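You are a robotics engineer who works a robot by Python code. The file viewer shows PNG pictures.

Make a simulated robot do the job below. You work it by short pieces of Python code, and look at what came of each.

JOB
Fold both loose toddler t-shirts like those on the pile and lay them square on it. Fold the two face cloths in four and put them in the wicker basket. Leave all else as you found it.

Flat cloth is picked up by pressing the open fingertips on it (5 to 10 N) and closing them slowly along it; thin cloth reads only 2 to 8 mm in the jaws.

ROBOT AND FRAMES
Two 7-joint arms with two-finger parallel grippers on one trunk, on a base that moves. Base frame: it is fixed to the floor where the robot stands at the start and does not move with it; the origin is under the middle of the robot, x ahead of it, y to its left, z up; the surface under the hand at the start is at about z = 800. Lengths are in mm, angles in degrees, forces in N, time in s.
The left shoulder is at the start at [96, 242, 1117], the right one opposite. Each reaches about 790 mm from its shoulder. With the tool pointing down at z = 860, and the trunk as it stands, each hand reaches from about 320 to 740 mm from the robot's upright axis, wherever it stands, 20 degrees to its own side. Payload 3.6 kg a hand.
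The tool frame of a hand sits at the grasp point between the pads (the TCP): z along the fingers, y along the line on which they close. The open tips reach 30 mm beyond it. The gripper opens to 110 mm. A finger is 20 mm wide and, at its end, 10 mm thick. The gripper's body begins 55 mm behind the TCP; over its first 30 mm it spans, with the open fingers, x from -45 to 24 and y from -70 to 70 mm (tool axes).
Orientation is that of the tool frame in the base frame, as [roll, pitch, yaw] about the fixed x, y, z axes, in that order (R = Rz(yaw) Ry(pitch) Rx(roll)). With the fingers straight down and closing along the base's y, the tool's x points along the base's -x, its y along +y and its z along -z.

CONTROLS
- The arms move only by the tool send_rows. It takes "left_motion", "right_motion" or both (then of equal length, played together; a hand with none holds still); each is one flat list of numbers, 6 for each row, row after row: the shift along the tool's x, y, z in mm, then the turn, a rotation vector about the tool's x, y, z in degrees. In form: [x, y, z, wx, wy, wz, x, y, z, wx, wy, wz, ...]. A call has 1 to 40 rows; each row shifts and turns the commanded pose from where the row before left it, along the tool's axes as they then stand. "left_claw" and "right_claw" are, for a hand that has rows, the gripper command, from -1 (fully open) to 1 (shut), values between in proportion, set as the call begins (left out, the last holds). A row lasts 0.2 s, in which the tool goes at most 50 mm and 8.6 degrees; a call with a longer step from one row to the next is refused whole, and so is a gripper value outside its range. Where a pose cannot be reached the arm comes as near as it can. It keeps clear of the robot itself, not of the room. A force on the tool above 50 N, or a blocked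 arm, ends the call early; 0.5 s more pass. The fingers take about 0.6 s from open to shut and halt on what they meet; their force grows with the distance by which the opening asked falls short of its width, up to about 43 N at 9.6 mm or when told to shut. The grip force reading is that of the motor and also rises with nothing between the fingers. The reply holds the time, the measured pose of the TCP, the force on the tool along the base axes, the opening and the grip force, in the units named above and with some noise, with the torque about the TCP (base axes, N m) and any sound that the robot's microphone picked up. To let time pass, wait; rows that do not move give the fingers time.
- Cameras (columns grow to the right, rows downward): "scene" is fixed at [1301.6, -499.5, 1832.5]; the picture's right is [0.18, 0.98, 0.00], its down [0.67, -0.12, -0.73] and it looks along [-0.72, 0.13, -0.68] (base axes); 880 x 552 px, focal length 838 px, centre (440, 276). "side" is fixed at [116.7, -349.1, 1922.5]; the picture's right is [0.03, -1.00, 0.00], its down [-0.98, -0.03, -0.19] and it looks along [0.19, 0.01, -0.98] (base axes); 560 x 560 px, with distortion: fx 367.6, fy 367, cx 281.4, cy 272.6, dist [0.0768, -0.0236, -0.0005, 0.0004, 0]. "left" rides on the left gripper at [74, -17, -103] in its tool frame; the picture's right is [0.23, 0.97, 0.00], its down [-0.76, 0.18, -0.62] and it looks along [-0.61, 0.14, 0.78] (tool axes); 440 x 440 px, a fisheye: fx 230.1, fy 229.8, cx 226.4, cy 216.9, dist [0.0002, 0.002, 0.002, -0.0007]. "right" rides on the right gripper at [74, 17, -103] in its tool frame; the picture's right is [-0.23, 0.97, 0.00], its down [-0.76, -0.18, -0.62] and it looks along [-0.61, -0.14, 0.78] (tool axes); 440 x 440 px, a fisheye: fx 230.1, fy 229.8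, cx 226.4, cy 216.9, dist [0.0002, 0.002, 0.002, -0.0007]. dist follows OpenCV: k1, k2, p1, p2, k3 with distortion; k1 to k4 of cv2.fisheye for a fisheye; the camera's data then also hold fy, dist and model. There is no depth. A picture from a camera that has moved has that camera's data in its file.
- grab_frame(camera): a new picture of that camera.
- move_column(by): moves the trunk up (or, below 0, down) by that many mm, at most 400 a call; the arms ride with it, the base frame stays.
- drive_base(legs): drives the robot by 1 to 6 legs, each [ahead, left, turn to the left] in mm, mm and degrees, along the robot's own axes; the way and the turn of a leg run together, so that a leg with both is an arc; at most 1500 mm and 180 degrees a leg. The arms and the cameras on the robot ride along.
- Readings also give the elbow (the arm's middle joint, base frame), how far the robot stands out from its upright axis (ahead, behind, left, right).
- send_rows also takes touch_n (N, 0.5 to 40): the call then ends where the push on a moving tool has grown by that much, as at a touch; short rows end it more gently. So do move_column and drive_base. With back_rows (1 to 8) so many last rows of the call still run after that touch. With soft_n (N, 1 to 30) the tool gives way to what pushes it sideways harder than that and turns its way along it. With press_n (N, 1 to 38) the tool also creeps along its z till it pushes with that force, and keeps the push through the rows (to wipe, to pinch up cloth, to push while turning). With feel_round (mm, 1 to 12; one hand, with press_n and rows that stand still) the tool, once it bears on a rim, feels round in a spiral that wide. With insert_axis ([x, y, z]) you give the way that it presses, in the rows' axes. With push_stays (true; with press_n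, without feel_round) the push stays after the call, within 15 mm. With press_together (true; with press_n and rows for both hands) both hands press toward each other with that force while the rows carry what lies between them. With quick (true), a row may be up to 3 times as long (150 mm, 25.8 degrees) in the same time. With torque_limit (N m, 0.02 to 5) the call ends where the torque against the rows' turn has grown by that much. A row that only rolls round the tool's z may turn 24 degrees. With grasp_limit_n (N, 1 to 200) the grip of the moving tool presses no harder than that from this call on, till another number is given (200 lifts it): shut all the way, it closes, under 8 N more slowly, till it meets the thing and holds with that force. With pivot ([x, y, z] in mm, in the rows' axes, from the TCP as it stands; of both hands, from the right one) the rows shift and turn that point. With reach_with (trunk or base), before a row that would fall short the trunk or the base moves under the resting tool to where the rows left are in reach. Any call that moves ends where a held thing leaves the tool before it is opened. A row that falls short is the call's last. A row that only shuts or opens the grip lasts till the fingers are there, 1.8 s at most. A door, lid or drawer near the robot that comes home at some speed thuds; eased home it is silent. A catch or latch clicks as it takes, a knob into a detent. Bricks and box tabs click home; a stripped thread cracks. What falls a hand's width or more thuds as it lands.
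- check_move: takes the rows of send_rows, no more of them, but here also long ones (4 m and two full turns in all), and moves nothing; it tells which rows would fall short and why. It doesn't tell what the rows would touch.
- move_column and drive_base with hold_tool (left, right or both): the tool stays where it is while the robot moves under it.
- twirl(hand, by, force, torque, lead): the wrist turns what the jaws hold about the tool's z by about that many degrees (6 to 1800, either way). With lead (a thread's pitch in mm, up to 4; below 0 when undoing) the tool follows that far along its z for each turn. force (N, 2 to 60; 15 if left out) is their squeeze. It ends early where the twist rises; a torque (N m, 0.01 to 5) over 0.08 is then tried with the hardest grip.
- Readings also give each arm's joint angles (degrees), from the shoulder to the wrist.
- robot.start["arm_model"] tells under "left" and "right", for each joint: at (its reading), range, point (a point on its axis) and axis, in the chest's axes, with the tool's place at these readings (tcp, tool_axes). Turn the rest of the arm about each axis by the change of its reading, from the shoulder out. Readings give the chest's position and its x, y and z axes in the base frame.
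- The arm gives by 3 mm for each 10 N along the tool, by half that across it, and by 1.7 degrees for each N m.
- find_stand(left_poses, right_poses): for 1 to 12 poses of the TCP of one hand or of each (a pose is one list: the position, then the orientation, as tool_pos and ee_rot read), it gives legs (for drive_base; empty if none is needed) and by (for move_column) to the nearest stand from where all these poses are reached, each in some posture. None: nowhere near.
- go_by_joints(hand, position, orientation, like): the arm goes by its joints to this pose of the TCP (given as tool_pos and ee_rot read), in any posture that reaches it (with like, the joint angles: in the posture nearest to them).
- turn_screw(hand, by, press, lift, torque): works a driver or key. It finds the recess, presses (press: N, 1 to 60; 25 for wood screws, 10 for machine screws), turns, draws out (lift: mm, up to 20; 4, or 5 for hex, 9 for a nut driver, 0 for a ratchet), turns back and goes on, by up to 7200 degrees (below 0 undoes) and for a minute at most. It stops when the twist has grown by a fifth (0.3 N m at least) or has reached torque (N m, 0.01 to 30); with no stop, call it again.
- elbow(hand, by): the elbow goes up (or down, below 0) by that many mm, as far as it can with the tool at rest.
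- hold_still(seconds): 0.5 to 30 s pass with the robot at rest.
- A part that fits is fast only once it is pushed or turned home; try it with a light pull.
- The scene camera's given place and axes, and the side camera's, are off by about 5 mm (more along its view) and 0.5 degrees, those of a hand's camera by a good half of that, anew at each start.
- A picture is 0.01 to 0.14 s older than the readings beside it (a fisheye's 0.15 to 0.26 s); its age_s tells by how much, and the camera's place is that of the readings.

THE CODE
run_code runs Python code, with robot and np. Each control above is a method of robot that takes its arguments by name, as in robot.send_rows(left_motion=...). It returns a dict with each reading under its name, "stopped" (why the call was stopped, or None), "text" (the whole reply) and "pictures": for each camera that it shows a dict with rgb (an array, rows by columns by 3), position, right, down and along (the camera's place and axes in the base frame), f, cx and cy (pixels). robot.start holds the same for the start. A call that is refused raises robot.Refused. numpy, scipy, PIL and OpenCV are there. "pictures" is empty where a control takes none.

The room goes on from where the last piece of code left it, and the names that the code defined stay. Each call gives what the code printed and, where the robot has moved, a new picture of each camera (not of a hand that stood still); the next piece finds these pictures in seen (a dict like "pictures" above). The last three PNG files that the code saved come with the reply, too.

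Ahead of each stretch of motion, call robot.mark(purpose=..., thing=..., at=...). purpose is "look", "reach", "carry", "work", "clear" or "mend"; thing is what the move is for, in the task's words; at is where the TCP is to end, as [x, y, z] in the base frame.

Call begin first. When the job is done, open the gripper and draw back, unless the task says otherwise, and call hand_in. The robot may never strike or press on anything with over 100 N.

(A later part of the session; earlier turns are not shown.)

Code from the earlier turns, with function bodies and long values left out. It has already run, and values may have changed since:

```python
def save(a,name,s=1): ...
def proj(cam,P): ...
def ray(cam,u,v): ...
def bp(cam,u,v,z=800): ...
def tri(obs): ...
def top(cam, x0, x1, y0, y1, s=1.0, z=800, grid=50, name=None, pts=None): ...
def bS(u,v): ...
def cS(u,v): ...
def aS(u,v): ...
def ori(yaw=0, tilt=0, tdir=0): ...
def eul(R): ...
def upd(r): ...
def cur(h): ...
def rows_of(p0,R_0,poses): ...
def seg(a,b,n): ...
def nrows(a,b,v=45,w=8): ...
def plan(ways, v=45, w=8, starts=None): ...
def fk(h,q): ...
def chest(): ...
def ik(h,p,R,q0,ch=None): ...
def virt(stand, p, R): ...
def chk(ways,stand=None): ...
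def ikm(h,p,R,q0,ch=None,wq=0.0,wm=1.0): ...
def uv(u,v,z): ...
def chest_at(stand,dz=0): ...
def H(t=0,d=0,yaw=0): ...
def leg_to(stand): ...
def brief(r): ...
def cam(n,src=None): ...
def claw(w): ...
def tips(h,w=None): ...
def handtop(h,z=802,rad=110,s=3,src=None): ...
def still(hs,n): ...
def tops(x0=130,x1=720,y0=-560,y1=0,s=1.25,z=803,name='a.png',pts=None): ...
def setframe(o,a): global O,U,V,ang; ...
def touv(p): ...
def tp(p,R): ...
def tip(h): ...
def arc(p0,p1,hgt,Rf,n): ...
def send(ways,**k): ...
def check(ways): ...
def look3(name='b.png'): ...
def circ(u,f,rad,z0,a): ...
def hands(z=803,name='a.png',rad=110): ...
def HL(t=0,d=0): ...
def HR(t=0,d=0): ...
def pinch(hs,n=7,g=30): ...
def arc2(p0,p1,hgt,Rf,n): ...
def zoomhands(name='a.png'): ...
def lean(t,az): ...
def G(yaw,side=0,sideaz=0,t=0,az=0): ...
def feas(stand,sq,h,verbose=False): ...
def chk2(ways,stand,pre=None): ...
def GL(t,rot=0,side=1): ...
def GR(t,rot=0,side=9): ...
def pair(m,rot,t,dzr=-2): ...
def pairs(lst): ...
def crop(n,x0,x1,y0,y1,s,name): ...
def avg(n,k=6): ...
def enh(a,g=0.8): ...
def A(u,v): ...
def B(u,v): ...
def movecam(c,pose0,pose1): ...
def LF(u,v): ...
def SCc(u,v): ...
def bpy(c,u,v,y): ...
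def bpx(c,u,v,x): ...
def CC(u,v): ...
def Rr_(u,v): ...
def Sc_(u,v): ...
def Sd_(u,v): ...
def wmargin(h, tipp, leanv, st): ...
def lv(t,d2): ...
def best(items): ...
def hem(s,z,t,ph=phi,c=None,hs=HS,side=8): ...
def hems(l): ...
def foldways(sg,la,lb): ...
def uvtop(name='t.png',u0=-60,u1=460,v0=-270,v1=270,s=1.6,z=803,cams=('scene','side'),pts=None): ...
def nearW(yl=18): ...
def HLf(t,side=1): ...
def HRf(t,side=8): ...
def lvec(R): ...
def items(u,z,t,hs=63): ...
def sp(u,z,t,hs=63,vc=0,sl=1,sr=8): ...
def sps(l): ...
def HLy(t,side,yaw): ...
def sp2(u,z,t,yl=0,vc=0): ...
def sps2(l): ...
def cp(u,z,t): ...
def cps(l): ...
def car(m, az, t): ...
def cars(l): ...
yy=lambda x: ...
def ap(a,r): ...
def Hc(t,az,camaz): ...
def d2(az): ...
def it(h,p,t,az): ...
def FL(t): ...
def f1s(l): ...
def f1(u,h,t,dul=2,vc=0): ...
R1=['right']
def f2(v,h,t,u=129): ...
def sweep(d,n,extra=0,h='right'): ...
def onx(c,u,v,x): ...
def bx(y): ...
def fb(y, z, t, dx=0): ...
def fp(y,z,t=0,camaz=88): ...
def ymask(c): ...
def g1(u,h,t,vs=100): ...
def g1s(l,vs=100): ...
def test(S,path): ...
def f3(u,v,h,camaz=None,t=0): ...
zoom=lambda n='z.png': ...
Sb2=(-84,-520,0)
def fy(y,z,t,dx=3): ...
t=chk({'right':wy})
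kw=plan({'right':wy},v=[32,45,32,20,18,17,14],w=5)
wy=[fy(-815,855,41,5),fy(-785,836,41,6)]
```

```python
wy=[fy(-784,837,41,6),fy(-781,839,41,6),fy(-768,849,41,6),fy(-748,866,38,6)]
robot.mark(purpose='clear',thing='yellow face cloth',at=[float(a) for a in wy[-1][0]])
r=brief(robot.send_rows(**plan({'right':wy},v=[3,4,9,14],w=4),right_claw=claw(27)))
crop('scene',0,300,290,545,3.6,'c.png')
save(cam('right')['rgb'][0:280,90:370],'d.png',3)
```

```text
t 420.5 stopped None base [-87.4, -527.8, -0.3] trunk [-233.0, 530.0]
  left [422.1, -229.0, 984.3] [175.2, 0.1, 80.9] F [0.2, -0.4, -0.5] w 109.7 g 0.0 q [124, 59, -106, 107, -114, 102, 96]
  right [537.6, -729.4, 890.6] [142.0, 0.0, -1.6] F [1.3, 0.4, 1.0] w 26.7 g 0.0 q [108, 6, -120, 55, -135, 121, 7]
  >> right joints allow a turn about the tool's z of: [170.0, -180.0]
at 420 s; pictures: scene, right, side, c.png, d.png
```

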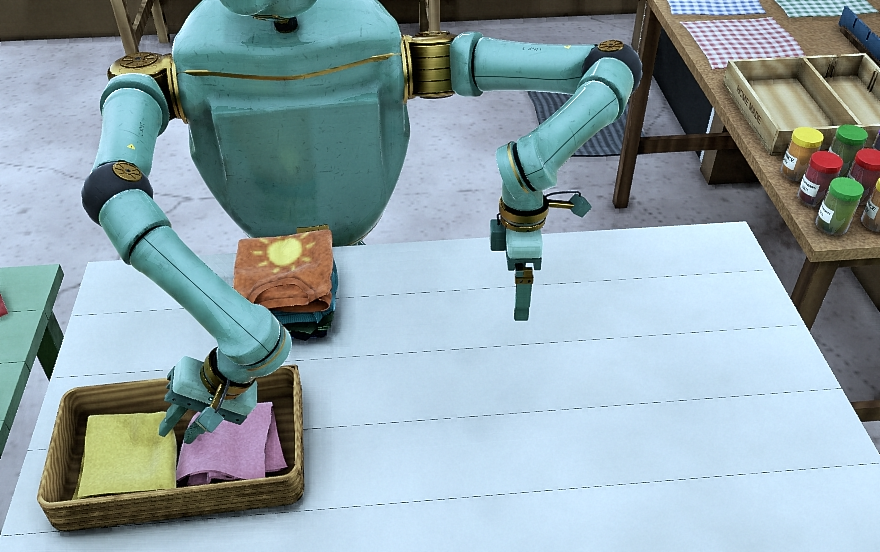

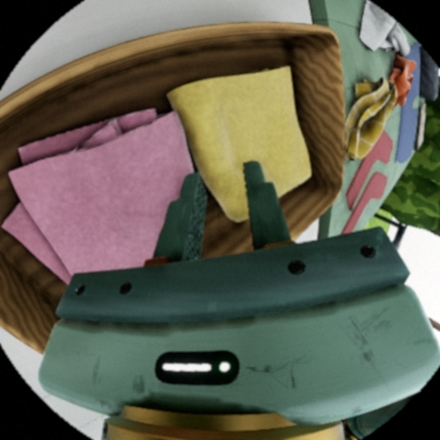

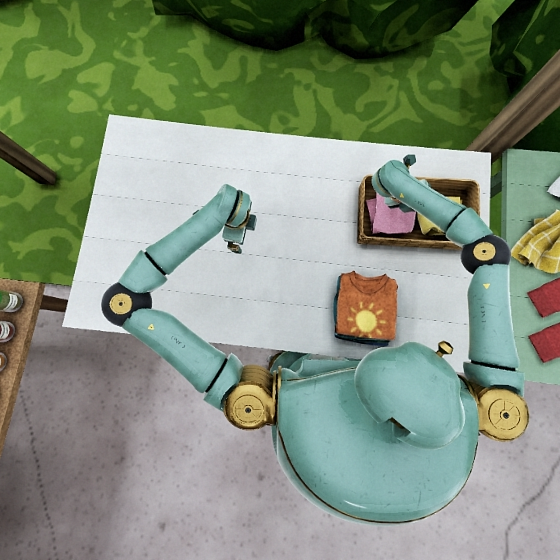

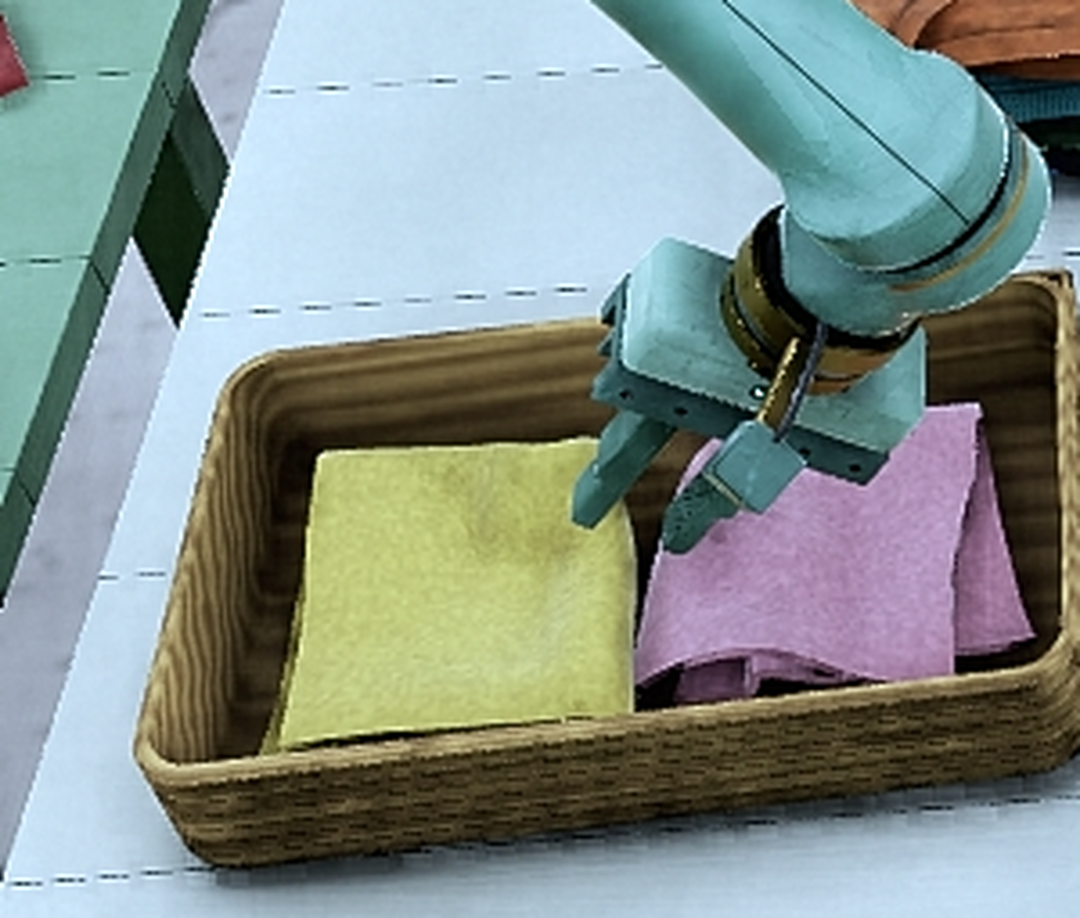

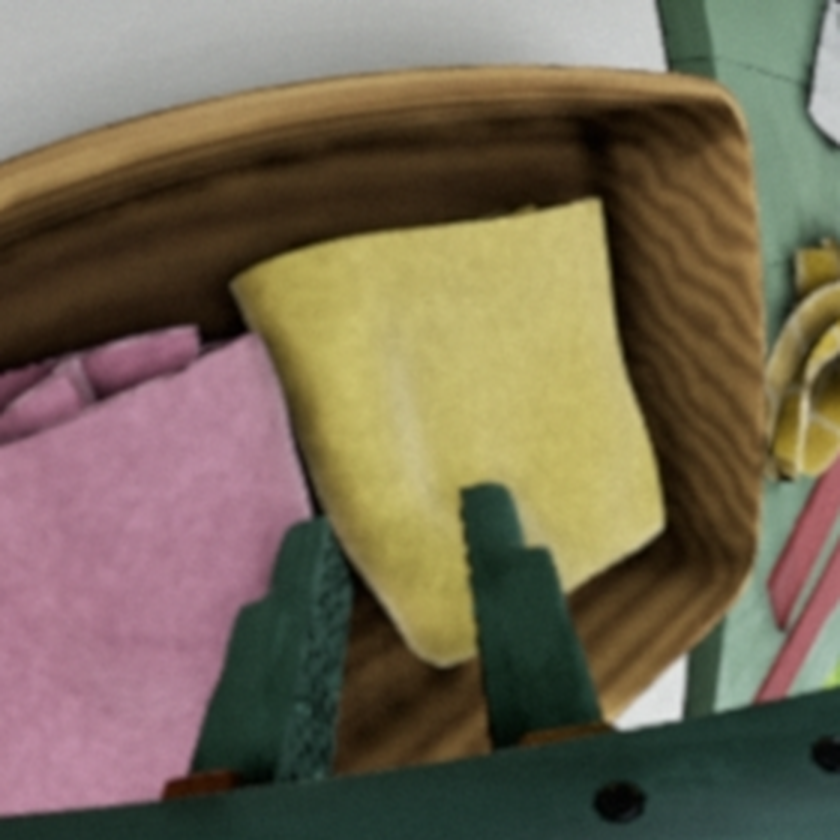

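```python
sc=cam('scene'); rc=cam('right'); sd=cam('side')
print('yellow fold corner',tri([(sc,162,412),(rc,238,221)]))
print('yellow near free corner',tri([(sc,88,416),(rc,311,176)]))
print('yellow far free corner',tri([(sc,77,497),(rc,290,67)]))
print('pink top near corner',tri([(sc,272,402),(rc,60,290)]))
print('pink top far corner / bottom far corner',tri([(sc,286,467),(rc,3,227)]))
save(rc['rgb'][40:300,0:340],'d.png',3.4)
save(sd['rgb'][170:255,350:490],'b.png',8)
```

```text
yellow fold corner (array([ 423.69760557, -791.92305344,  785.39911181]), [1.2, 1.2])
yellow near free corner (array([ 452.54524094, -887.48890917,  831.71515405]), [0.0, 0.0])
yellow far free corner (array([ 587.67914921, -887.54186376,  821.76370623]), [1.3, 1.3])
pink top near corner (array([ 526.32700848, -615.36132581,  872.25299915]), [14.8, 14.8])
pink top far corner / bottom far corner (array([ 582.39079383, -600.48615784,  819.28737514]), [3.4, 3.4])
at 420 s; pictures: d.png, b.png
```

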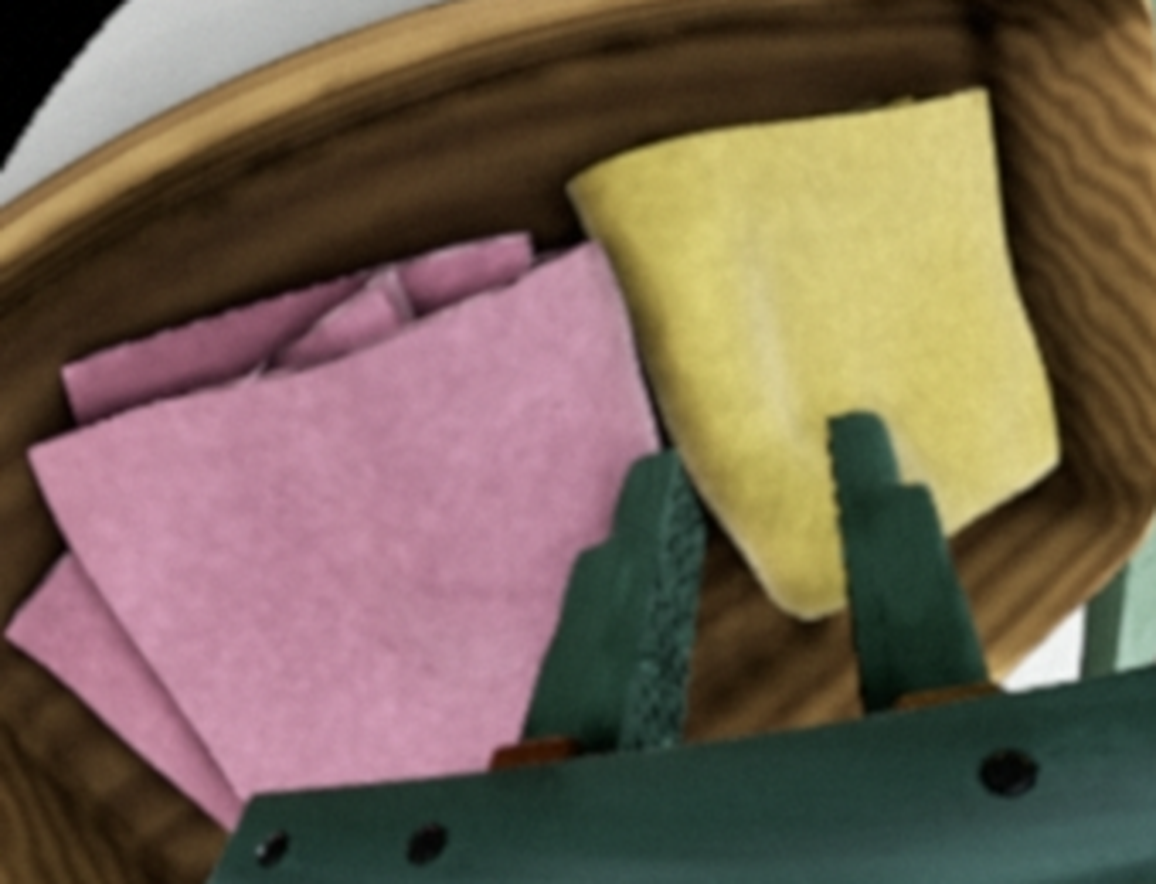

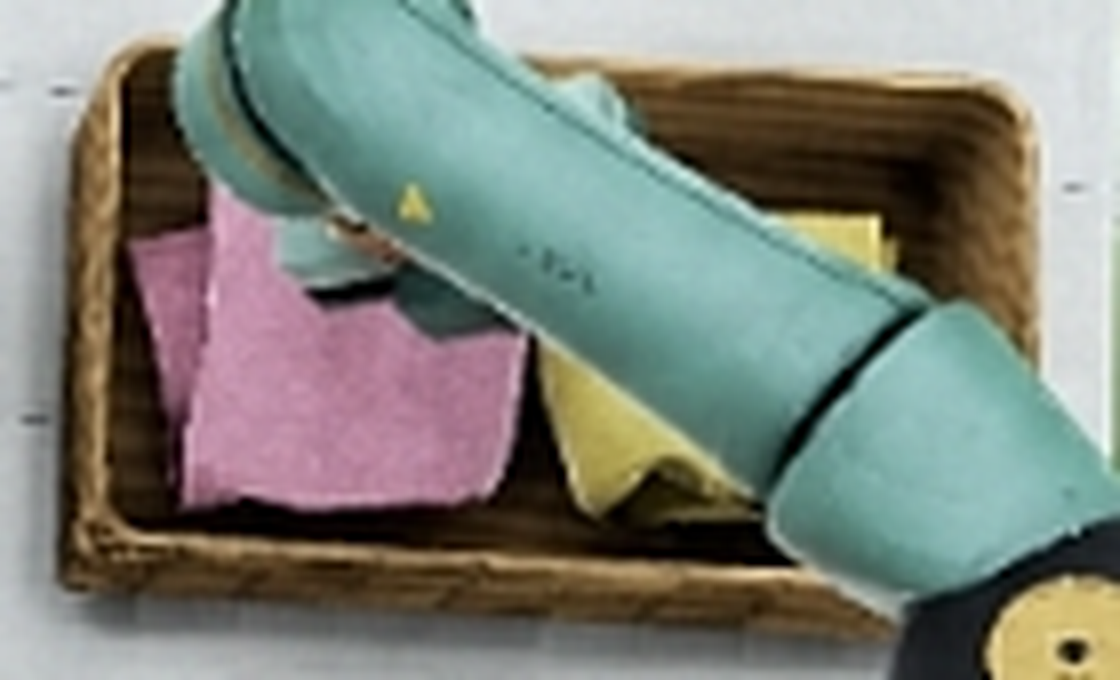

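```python
for a in [(125,414),(135,414),(145,413),(155,412)]:
    print(a,tri([(sc,*a),(sd,433.1,227.3)]))
for a in [(160,412),(165,412),(170,416)]:
    print(a,tri([(sc,*a),(sd,424.5,234.3)]))
save(sc['rgb'][390:510,60:220],'c.png',7)
```

```text
(125, 414) (array([ 481.97122883, -809.77826152,  852.35376873]), [16.3, 16.3])
(135, 414) (array([ 481.65330126, -802.68210103,  851.86006202]), [9.6, 9.6])
(145, 413) (array([ 480.90879299, -794.98390517,  853.15573423]), [3.0, 3.0])
(155, 412) (array([ 480.25122996, -787.17218337,  854.69495416]), [3.7, 3.7])
(160, 412) (array([ 465.16521105, -778.40187569,  831.74264747]), [4.0, 4.0])
(165, 412) (array([ 465.12648036, -774.66828434,  831.7034034 ]), [0.4, 0.4])
(170, 416) (array([ 467.16688781, -772.77329993,  825.27749322]), [3.7, 3.7])
at 420 s; pictures: c.png
```

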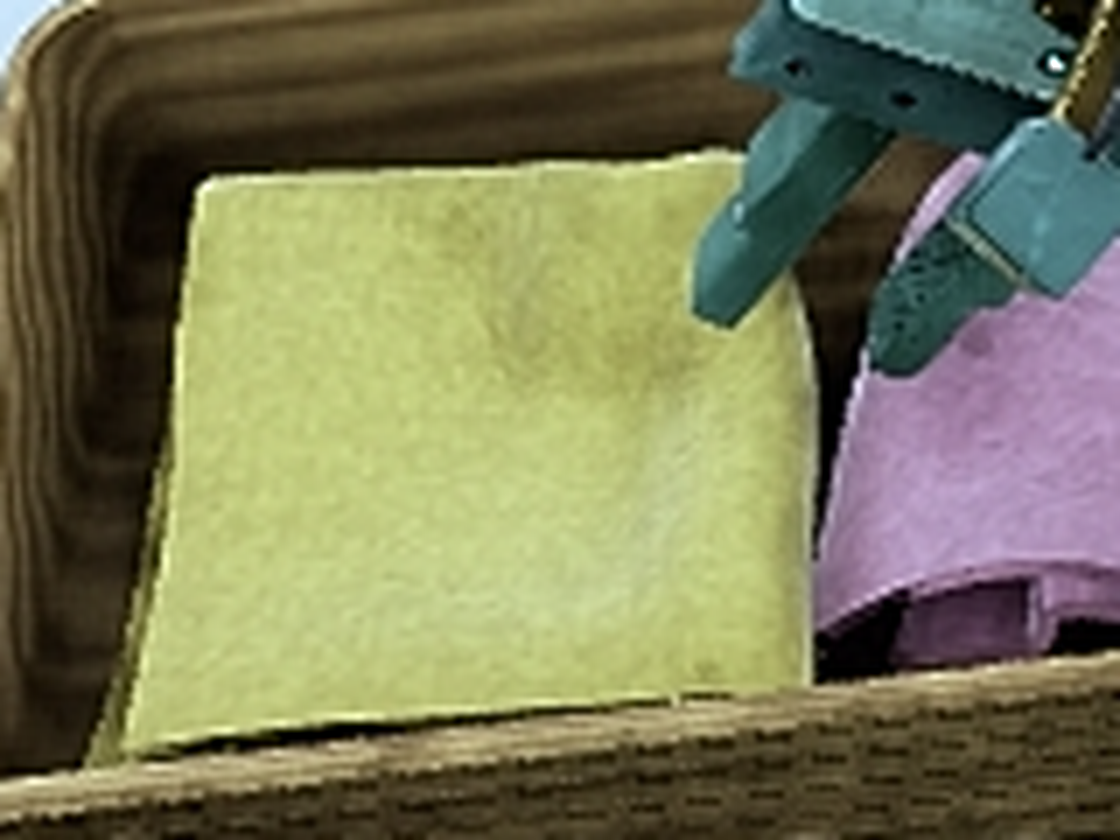

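```python
def fq(x,y,z,t=0): return tp([x,y,z],Hc(-t,-92,-2))
w=[fq(505,-778,880,16),fq(483,-797,868,4),fq(483,-797,826,0)]
print(chk({'right':w}))
robot.mark(purpose='work',thing='yellow face cloth',at=[float(a) for a in w[-1][0]])
r=brief(robot.send_rows(**plan({'right':w},v=[22,18,11],w=7)))
r=brief(robot.send_rows(**still(R1,3),press_n=8))
crop('scene',0,300,290,545,3.6,'c.png')
```

```text
every row is in reach
t 422.9 stopped None base [-87.4, -527.9, -0.3] trunk [-233.0, 530.0]
  left [421.9, -229.1, 984.6] [175.2, 0.1, 80.9] F [0.4, -0.5, -0.3] w 109.7 g 0.0 q [124, 59, -106, 107, -114, 102, 96]
  right [482.5, -797.1, 856.2] [179.9, -0.2, -2.3] F [0.4, 0.0, 3.3] w 26.7 g 0.1 q [97, 44, -94, 86, -124, 98, 15]
  >> right joints allow a turn about the tool's z of: [180.0, -190.0]
t 423.8 stopped None base [-87.4, -527.8, -0.3] trunk [-233.0, 530.0]
  left [421.9, -229.0, 984.4] [175.2, 0.1, 80.9] F [0.3, -0.3, -0.4] w 109.7 g 0.1 q [124, 59, -106, 107, -114, 102, 96]
  right [482.6, -796.9, 852.8] [179.9, -0.2, -2.4] F [0.1, 0.1, 4.1] w 26.7 g 0.1 q [97, 44, -94, 86, -124, 98, 15]
  >> right joints allow a turn about the tool's z of: [180.0, -190.0]
at 424 s; pictures: scene, right, side, c.png
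```

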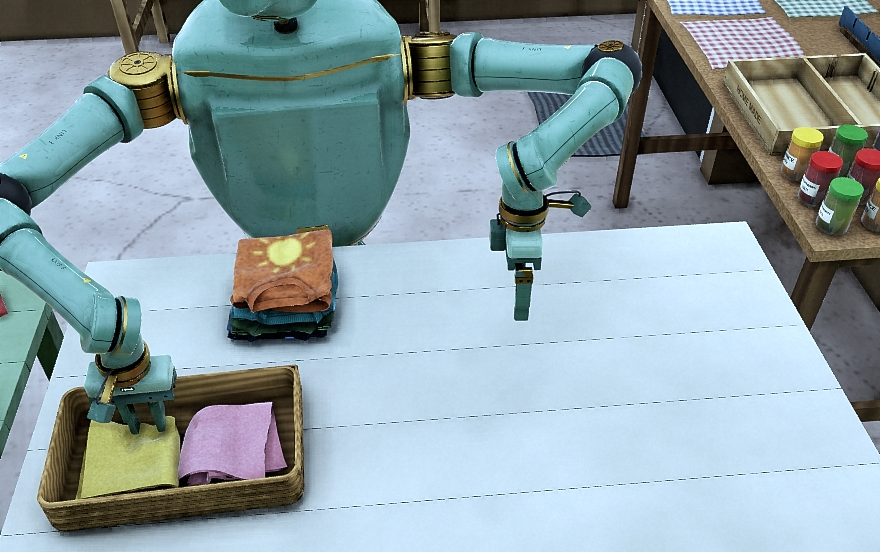

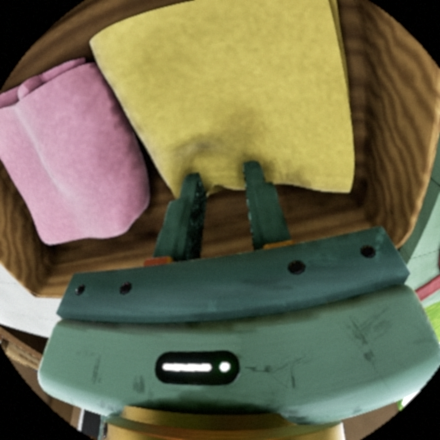

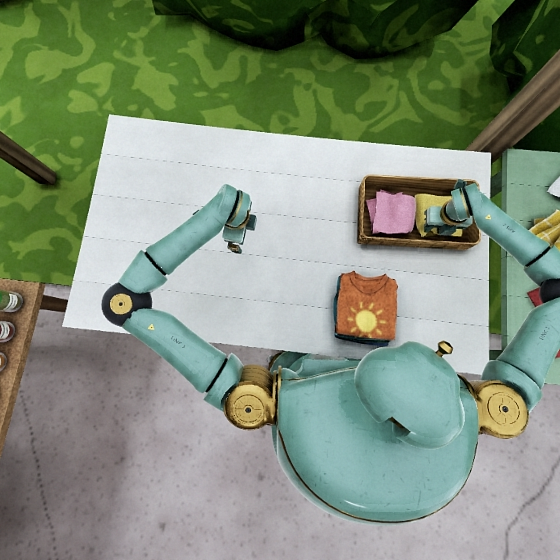

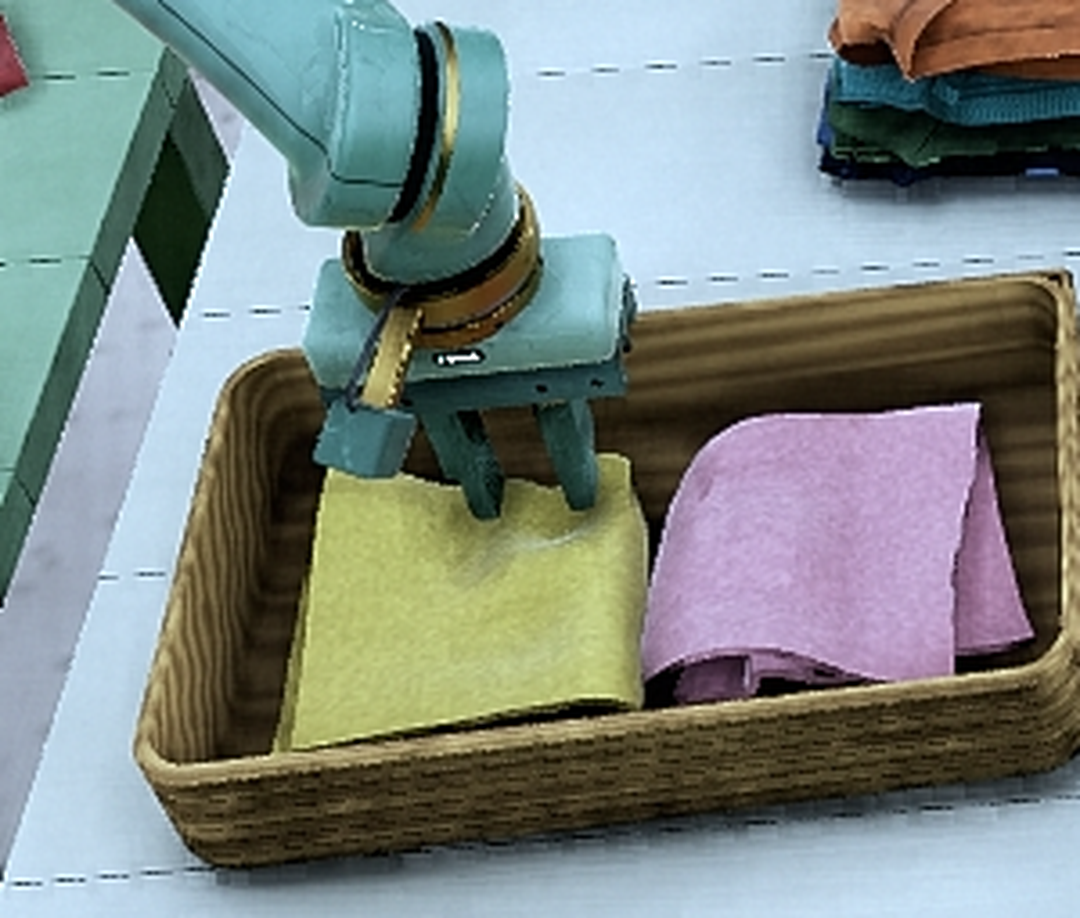

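```python
w=[fq(483,-797,885)]; w2=[fq(455,-815,945),fq(350,-870,1000)]
print(chk({'right':w+w2}))
robot.mark(purpose='clear',thing='yellow face cloth',at=[float(a) for a in w2[-1][0]])
r=brief(robot.send_rows(**plan({'right':w},v=22)))
r=brief(robot.send_rows(**plan({'right':w2},v=[34,42]),right_claw=-1))
tops(420,660,-930,-570,2.2,820,'a.png')
crop('scene',20,380,215,545,3.2,'c.png')
save(cam('side')['rgb'][165:355,320:500],'b.png',5.5)
```

```text
every row is in reach
t 424.9 stopped None base [-87.4, -527.8, -0.3] trunk [-232.0, 531.0]
  left [421.9, -229.0, 984.5] [175.2, 0.1, 80.9] F [0.2, -0.2, -0.4] w 109.7 g 0.0 q [124, 59, -106, 107, -114, 102, 96]
  right [483.0, -798.1, 914.9] [180.0, 0.2, -1.7] F [-0.1, 0.0, 0.3] w 26.7 g 0.0 q [104, 45, -94, 87, -122, 105, 11]
  >> right joints allow a turn about the tool's z of: [180.0, -190.0]
t 426.8 stopped None base [-87.5, -527.8, -0.2] trunk [-232.0, 531.0]
  left [421.9, -229.0, 984.4] [175.2, 0.2, 80.9] F [-0.1, -0.3, -0.4] w 109.7 g 0.0 q [124, 59, -106, 107, -114, 102, 96]
  right [349.0, -869.7, 1029.4] [-179.9, -0.3, -2.2] F [-0.3, 0.0, 0.3] w 110.0 g 0.0 q [123, 70, -94, 116, -121, 125, 5]
  >> right joints allow a turn about the tool's z of: [190.0, -180.0]
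at 427 s; pictures: scene, right, side, a.png, c.png, b.png
```

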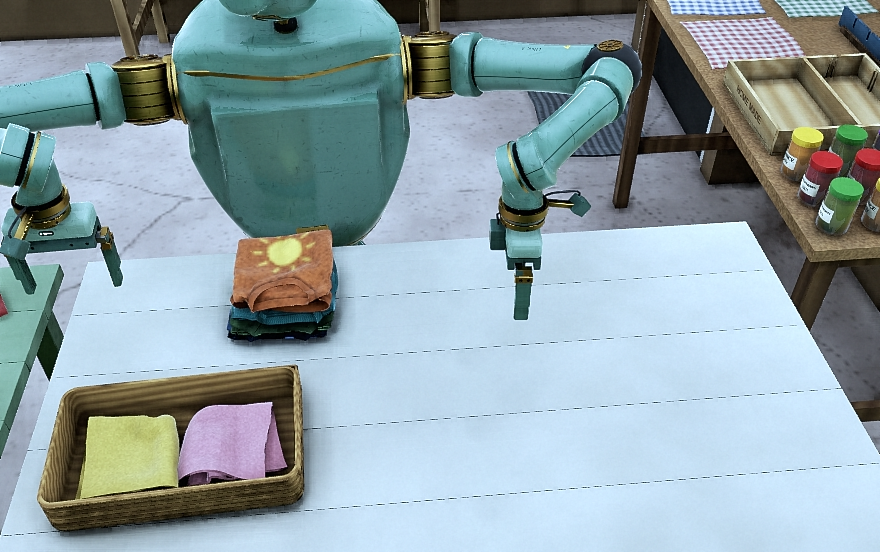

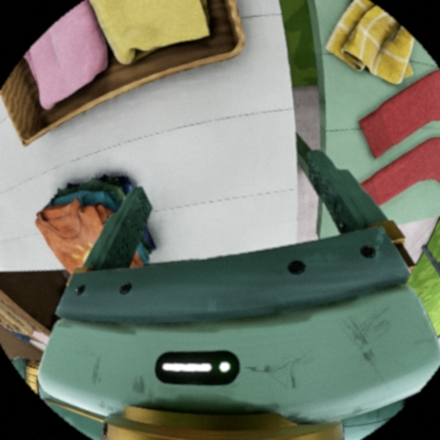

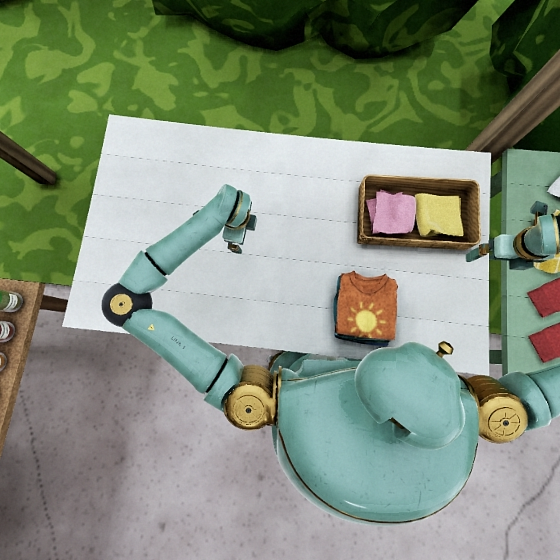

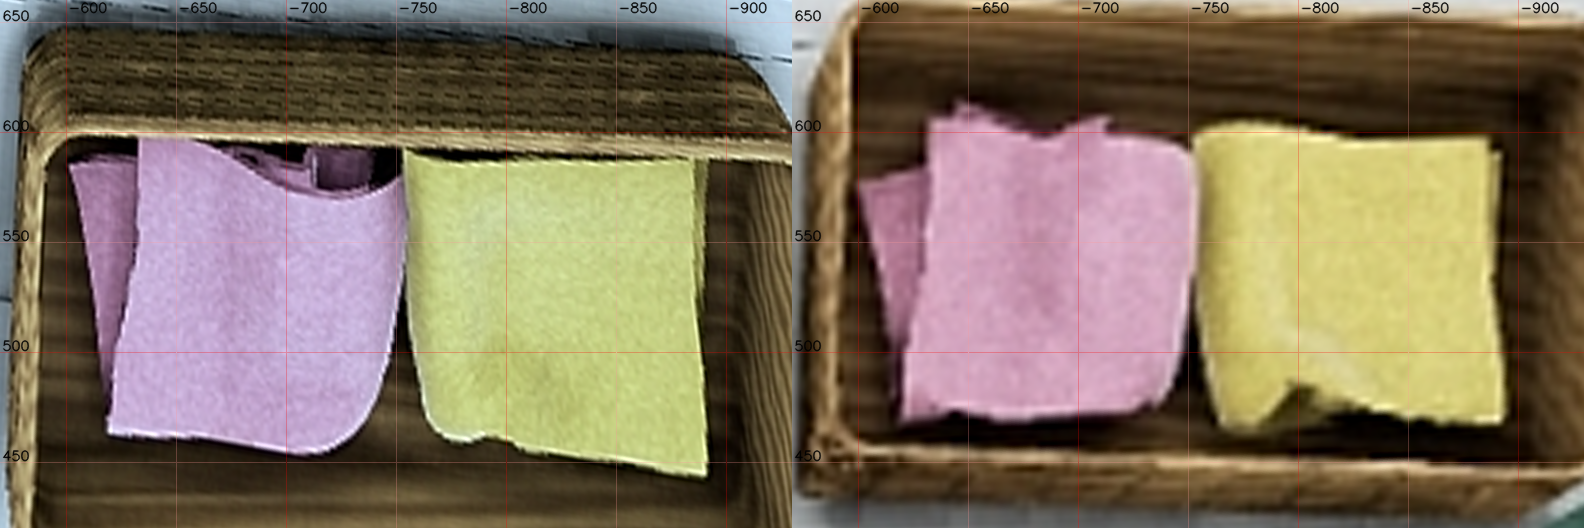

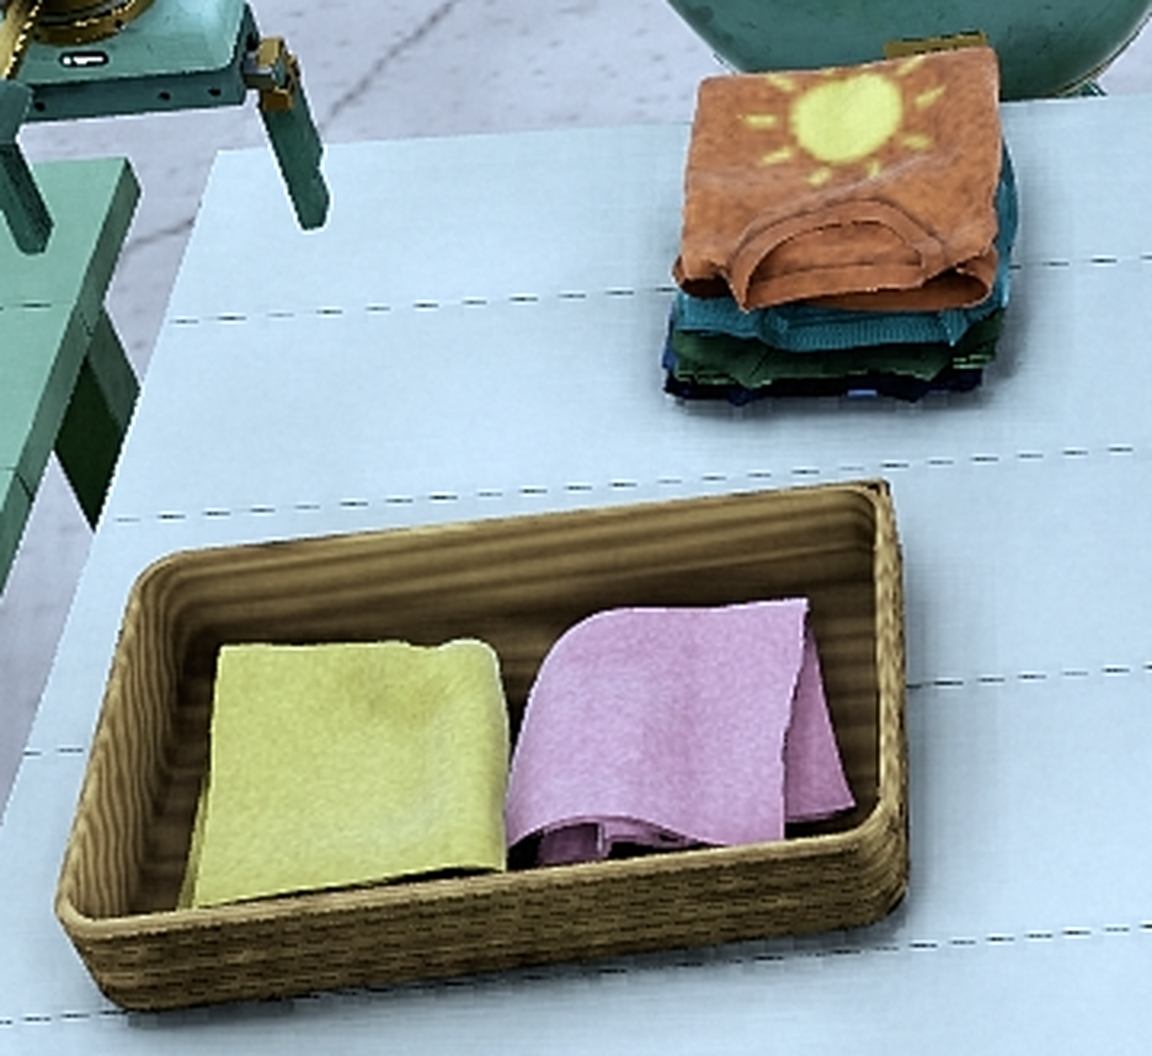

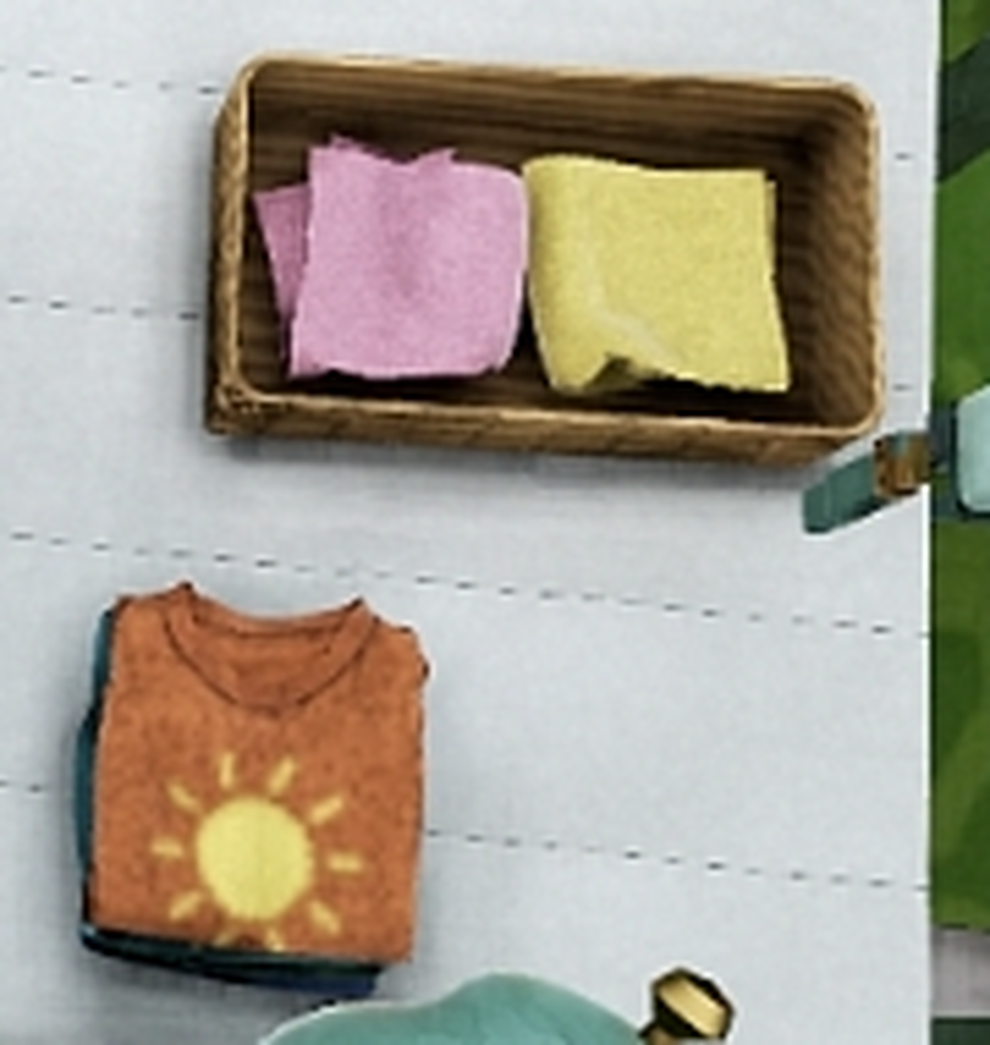

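```python
s0=robot.start['pictures']
save(np.vstack([s0['scene']['rgb'],cam('scene')['rgb']]),'cmp.png')
save(np.hstack([s0['side']['rgb'],cam('side')['rgb']]),'cmp2.png')
```

```text
at 427 s; pictures: cmp.png, cmp2.png
```

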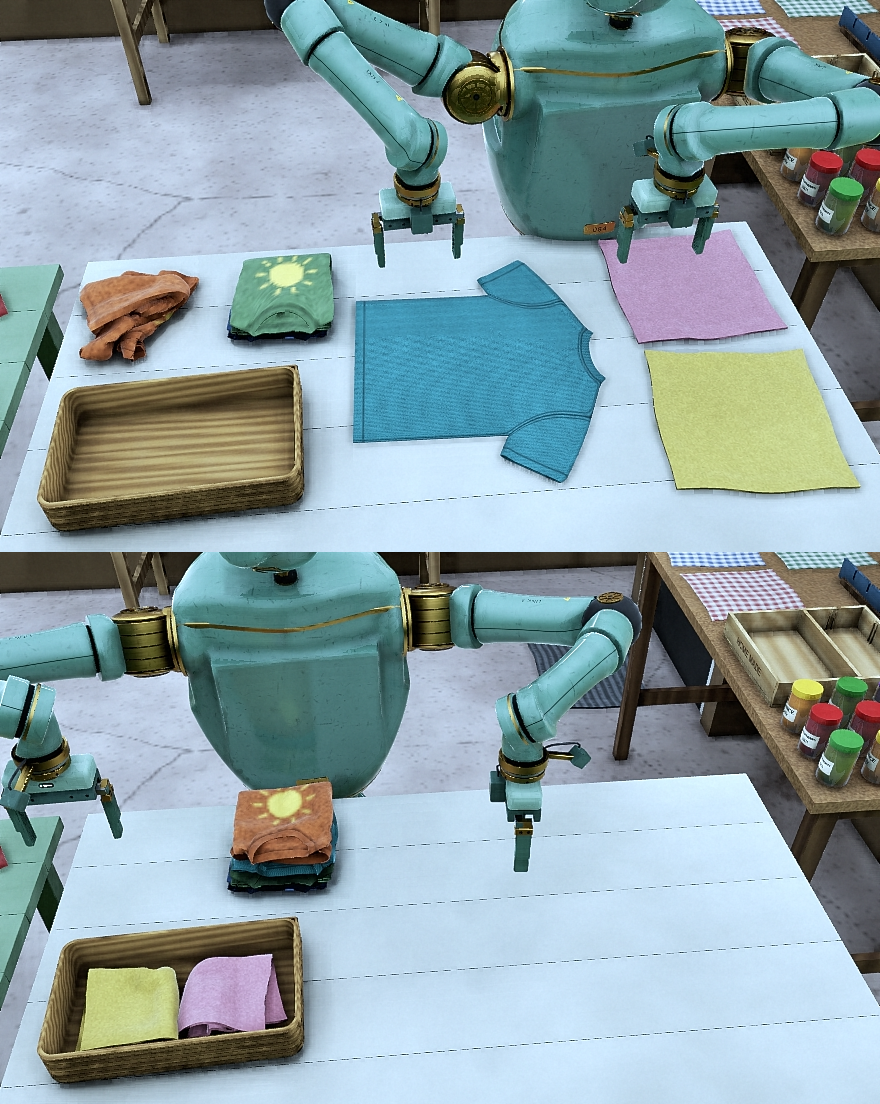

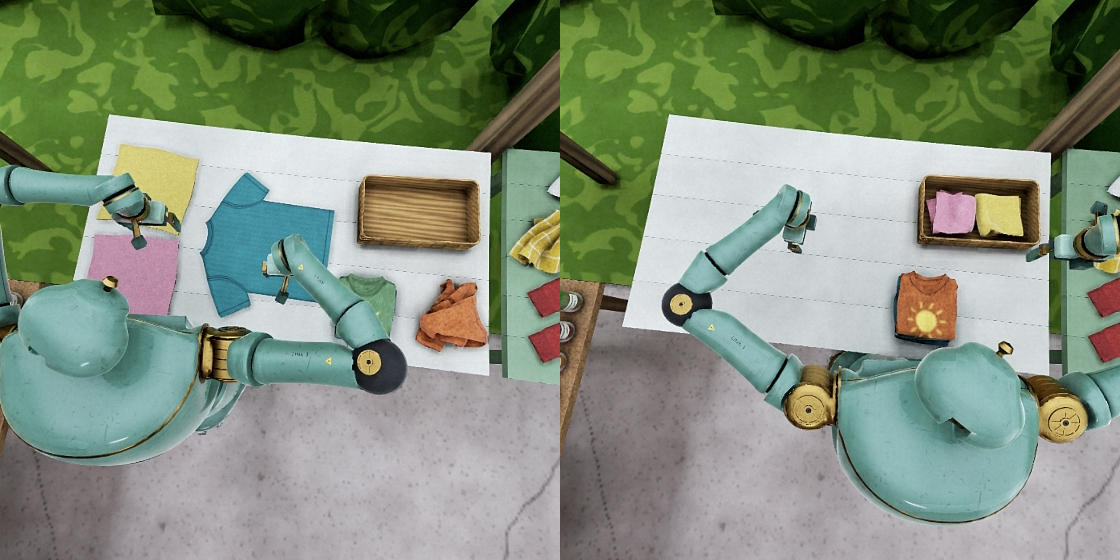

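Request:
hand_in()

```text
Handed in.
```

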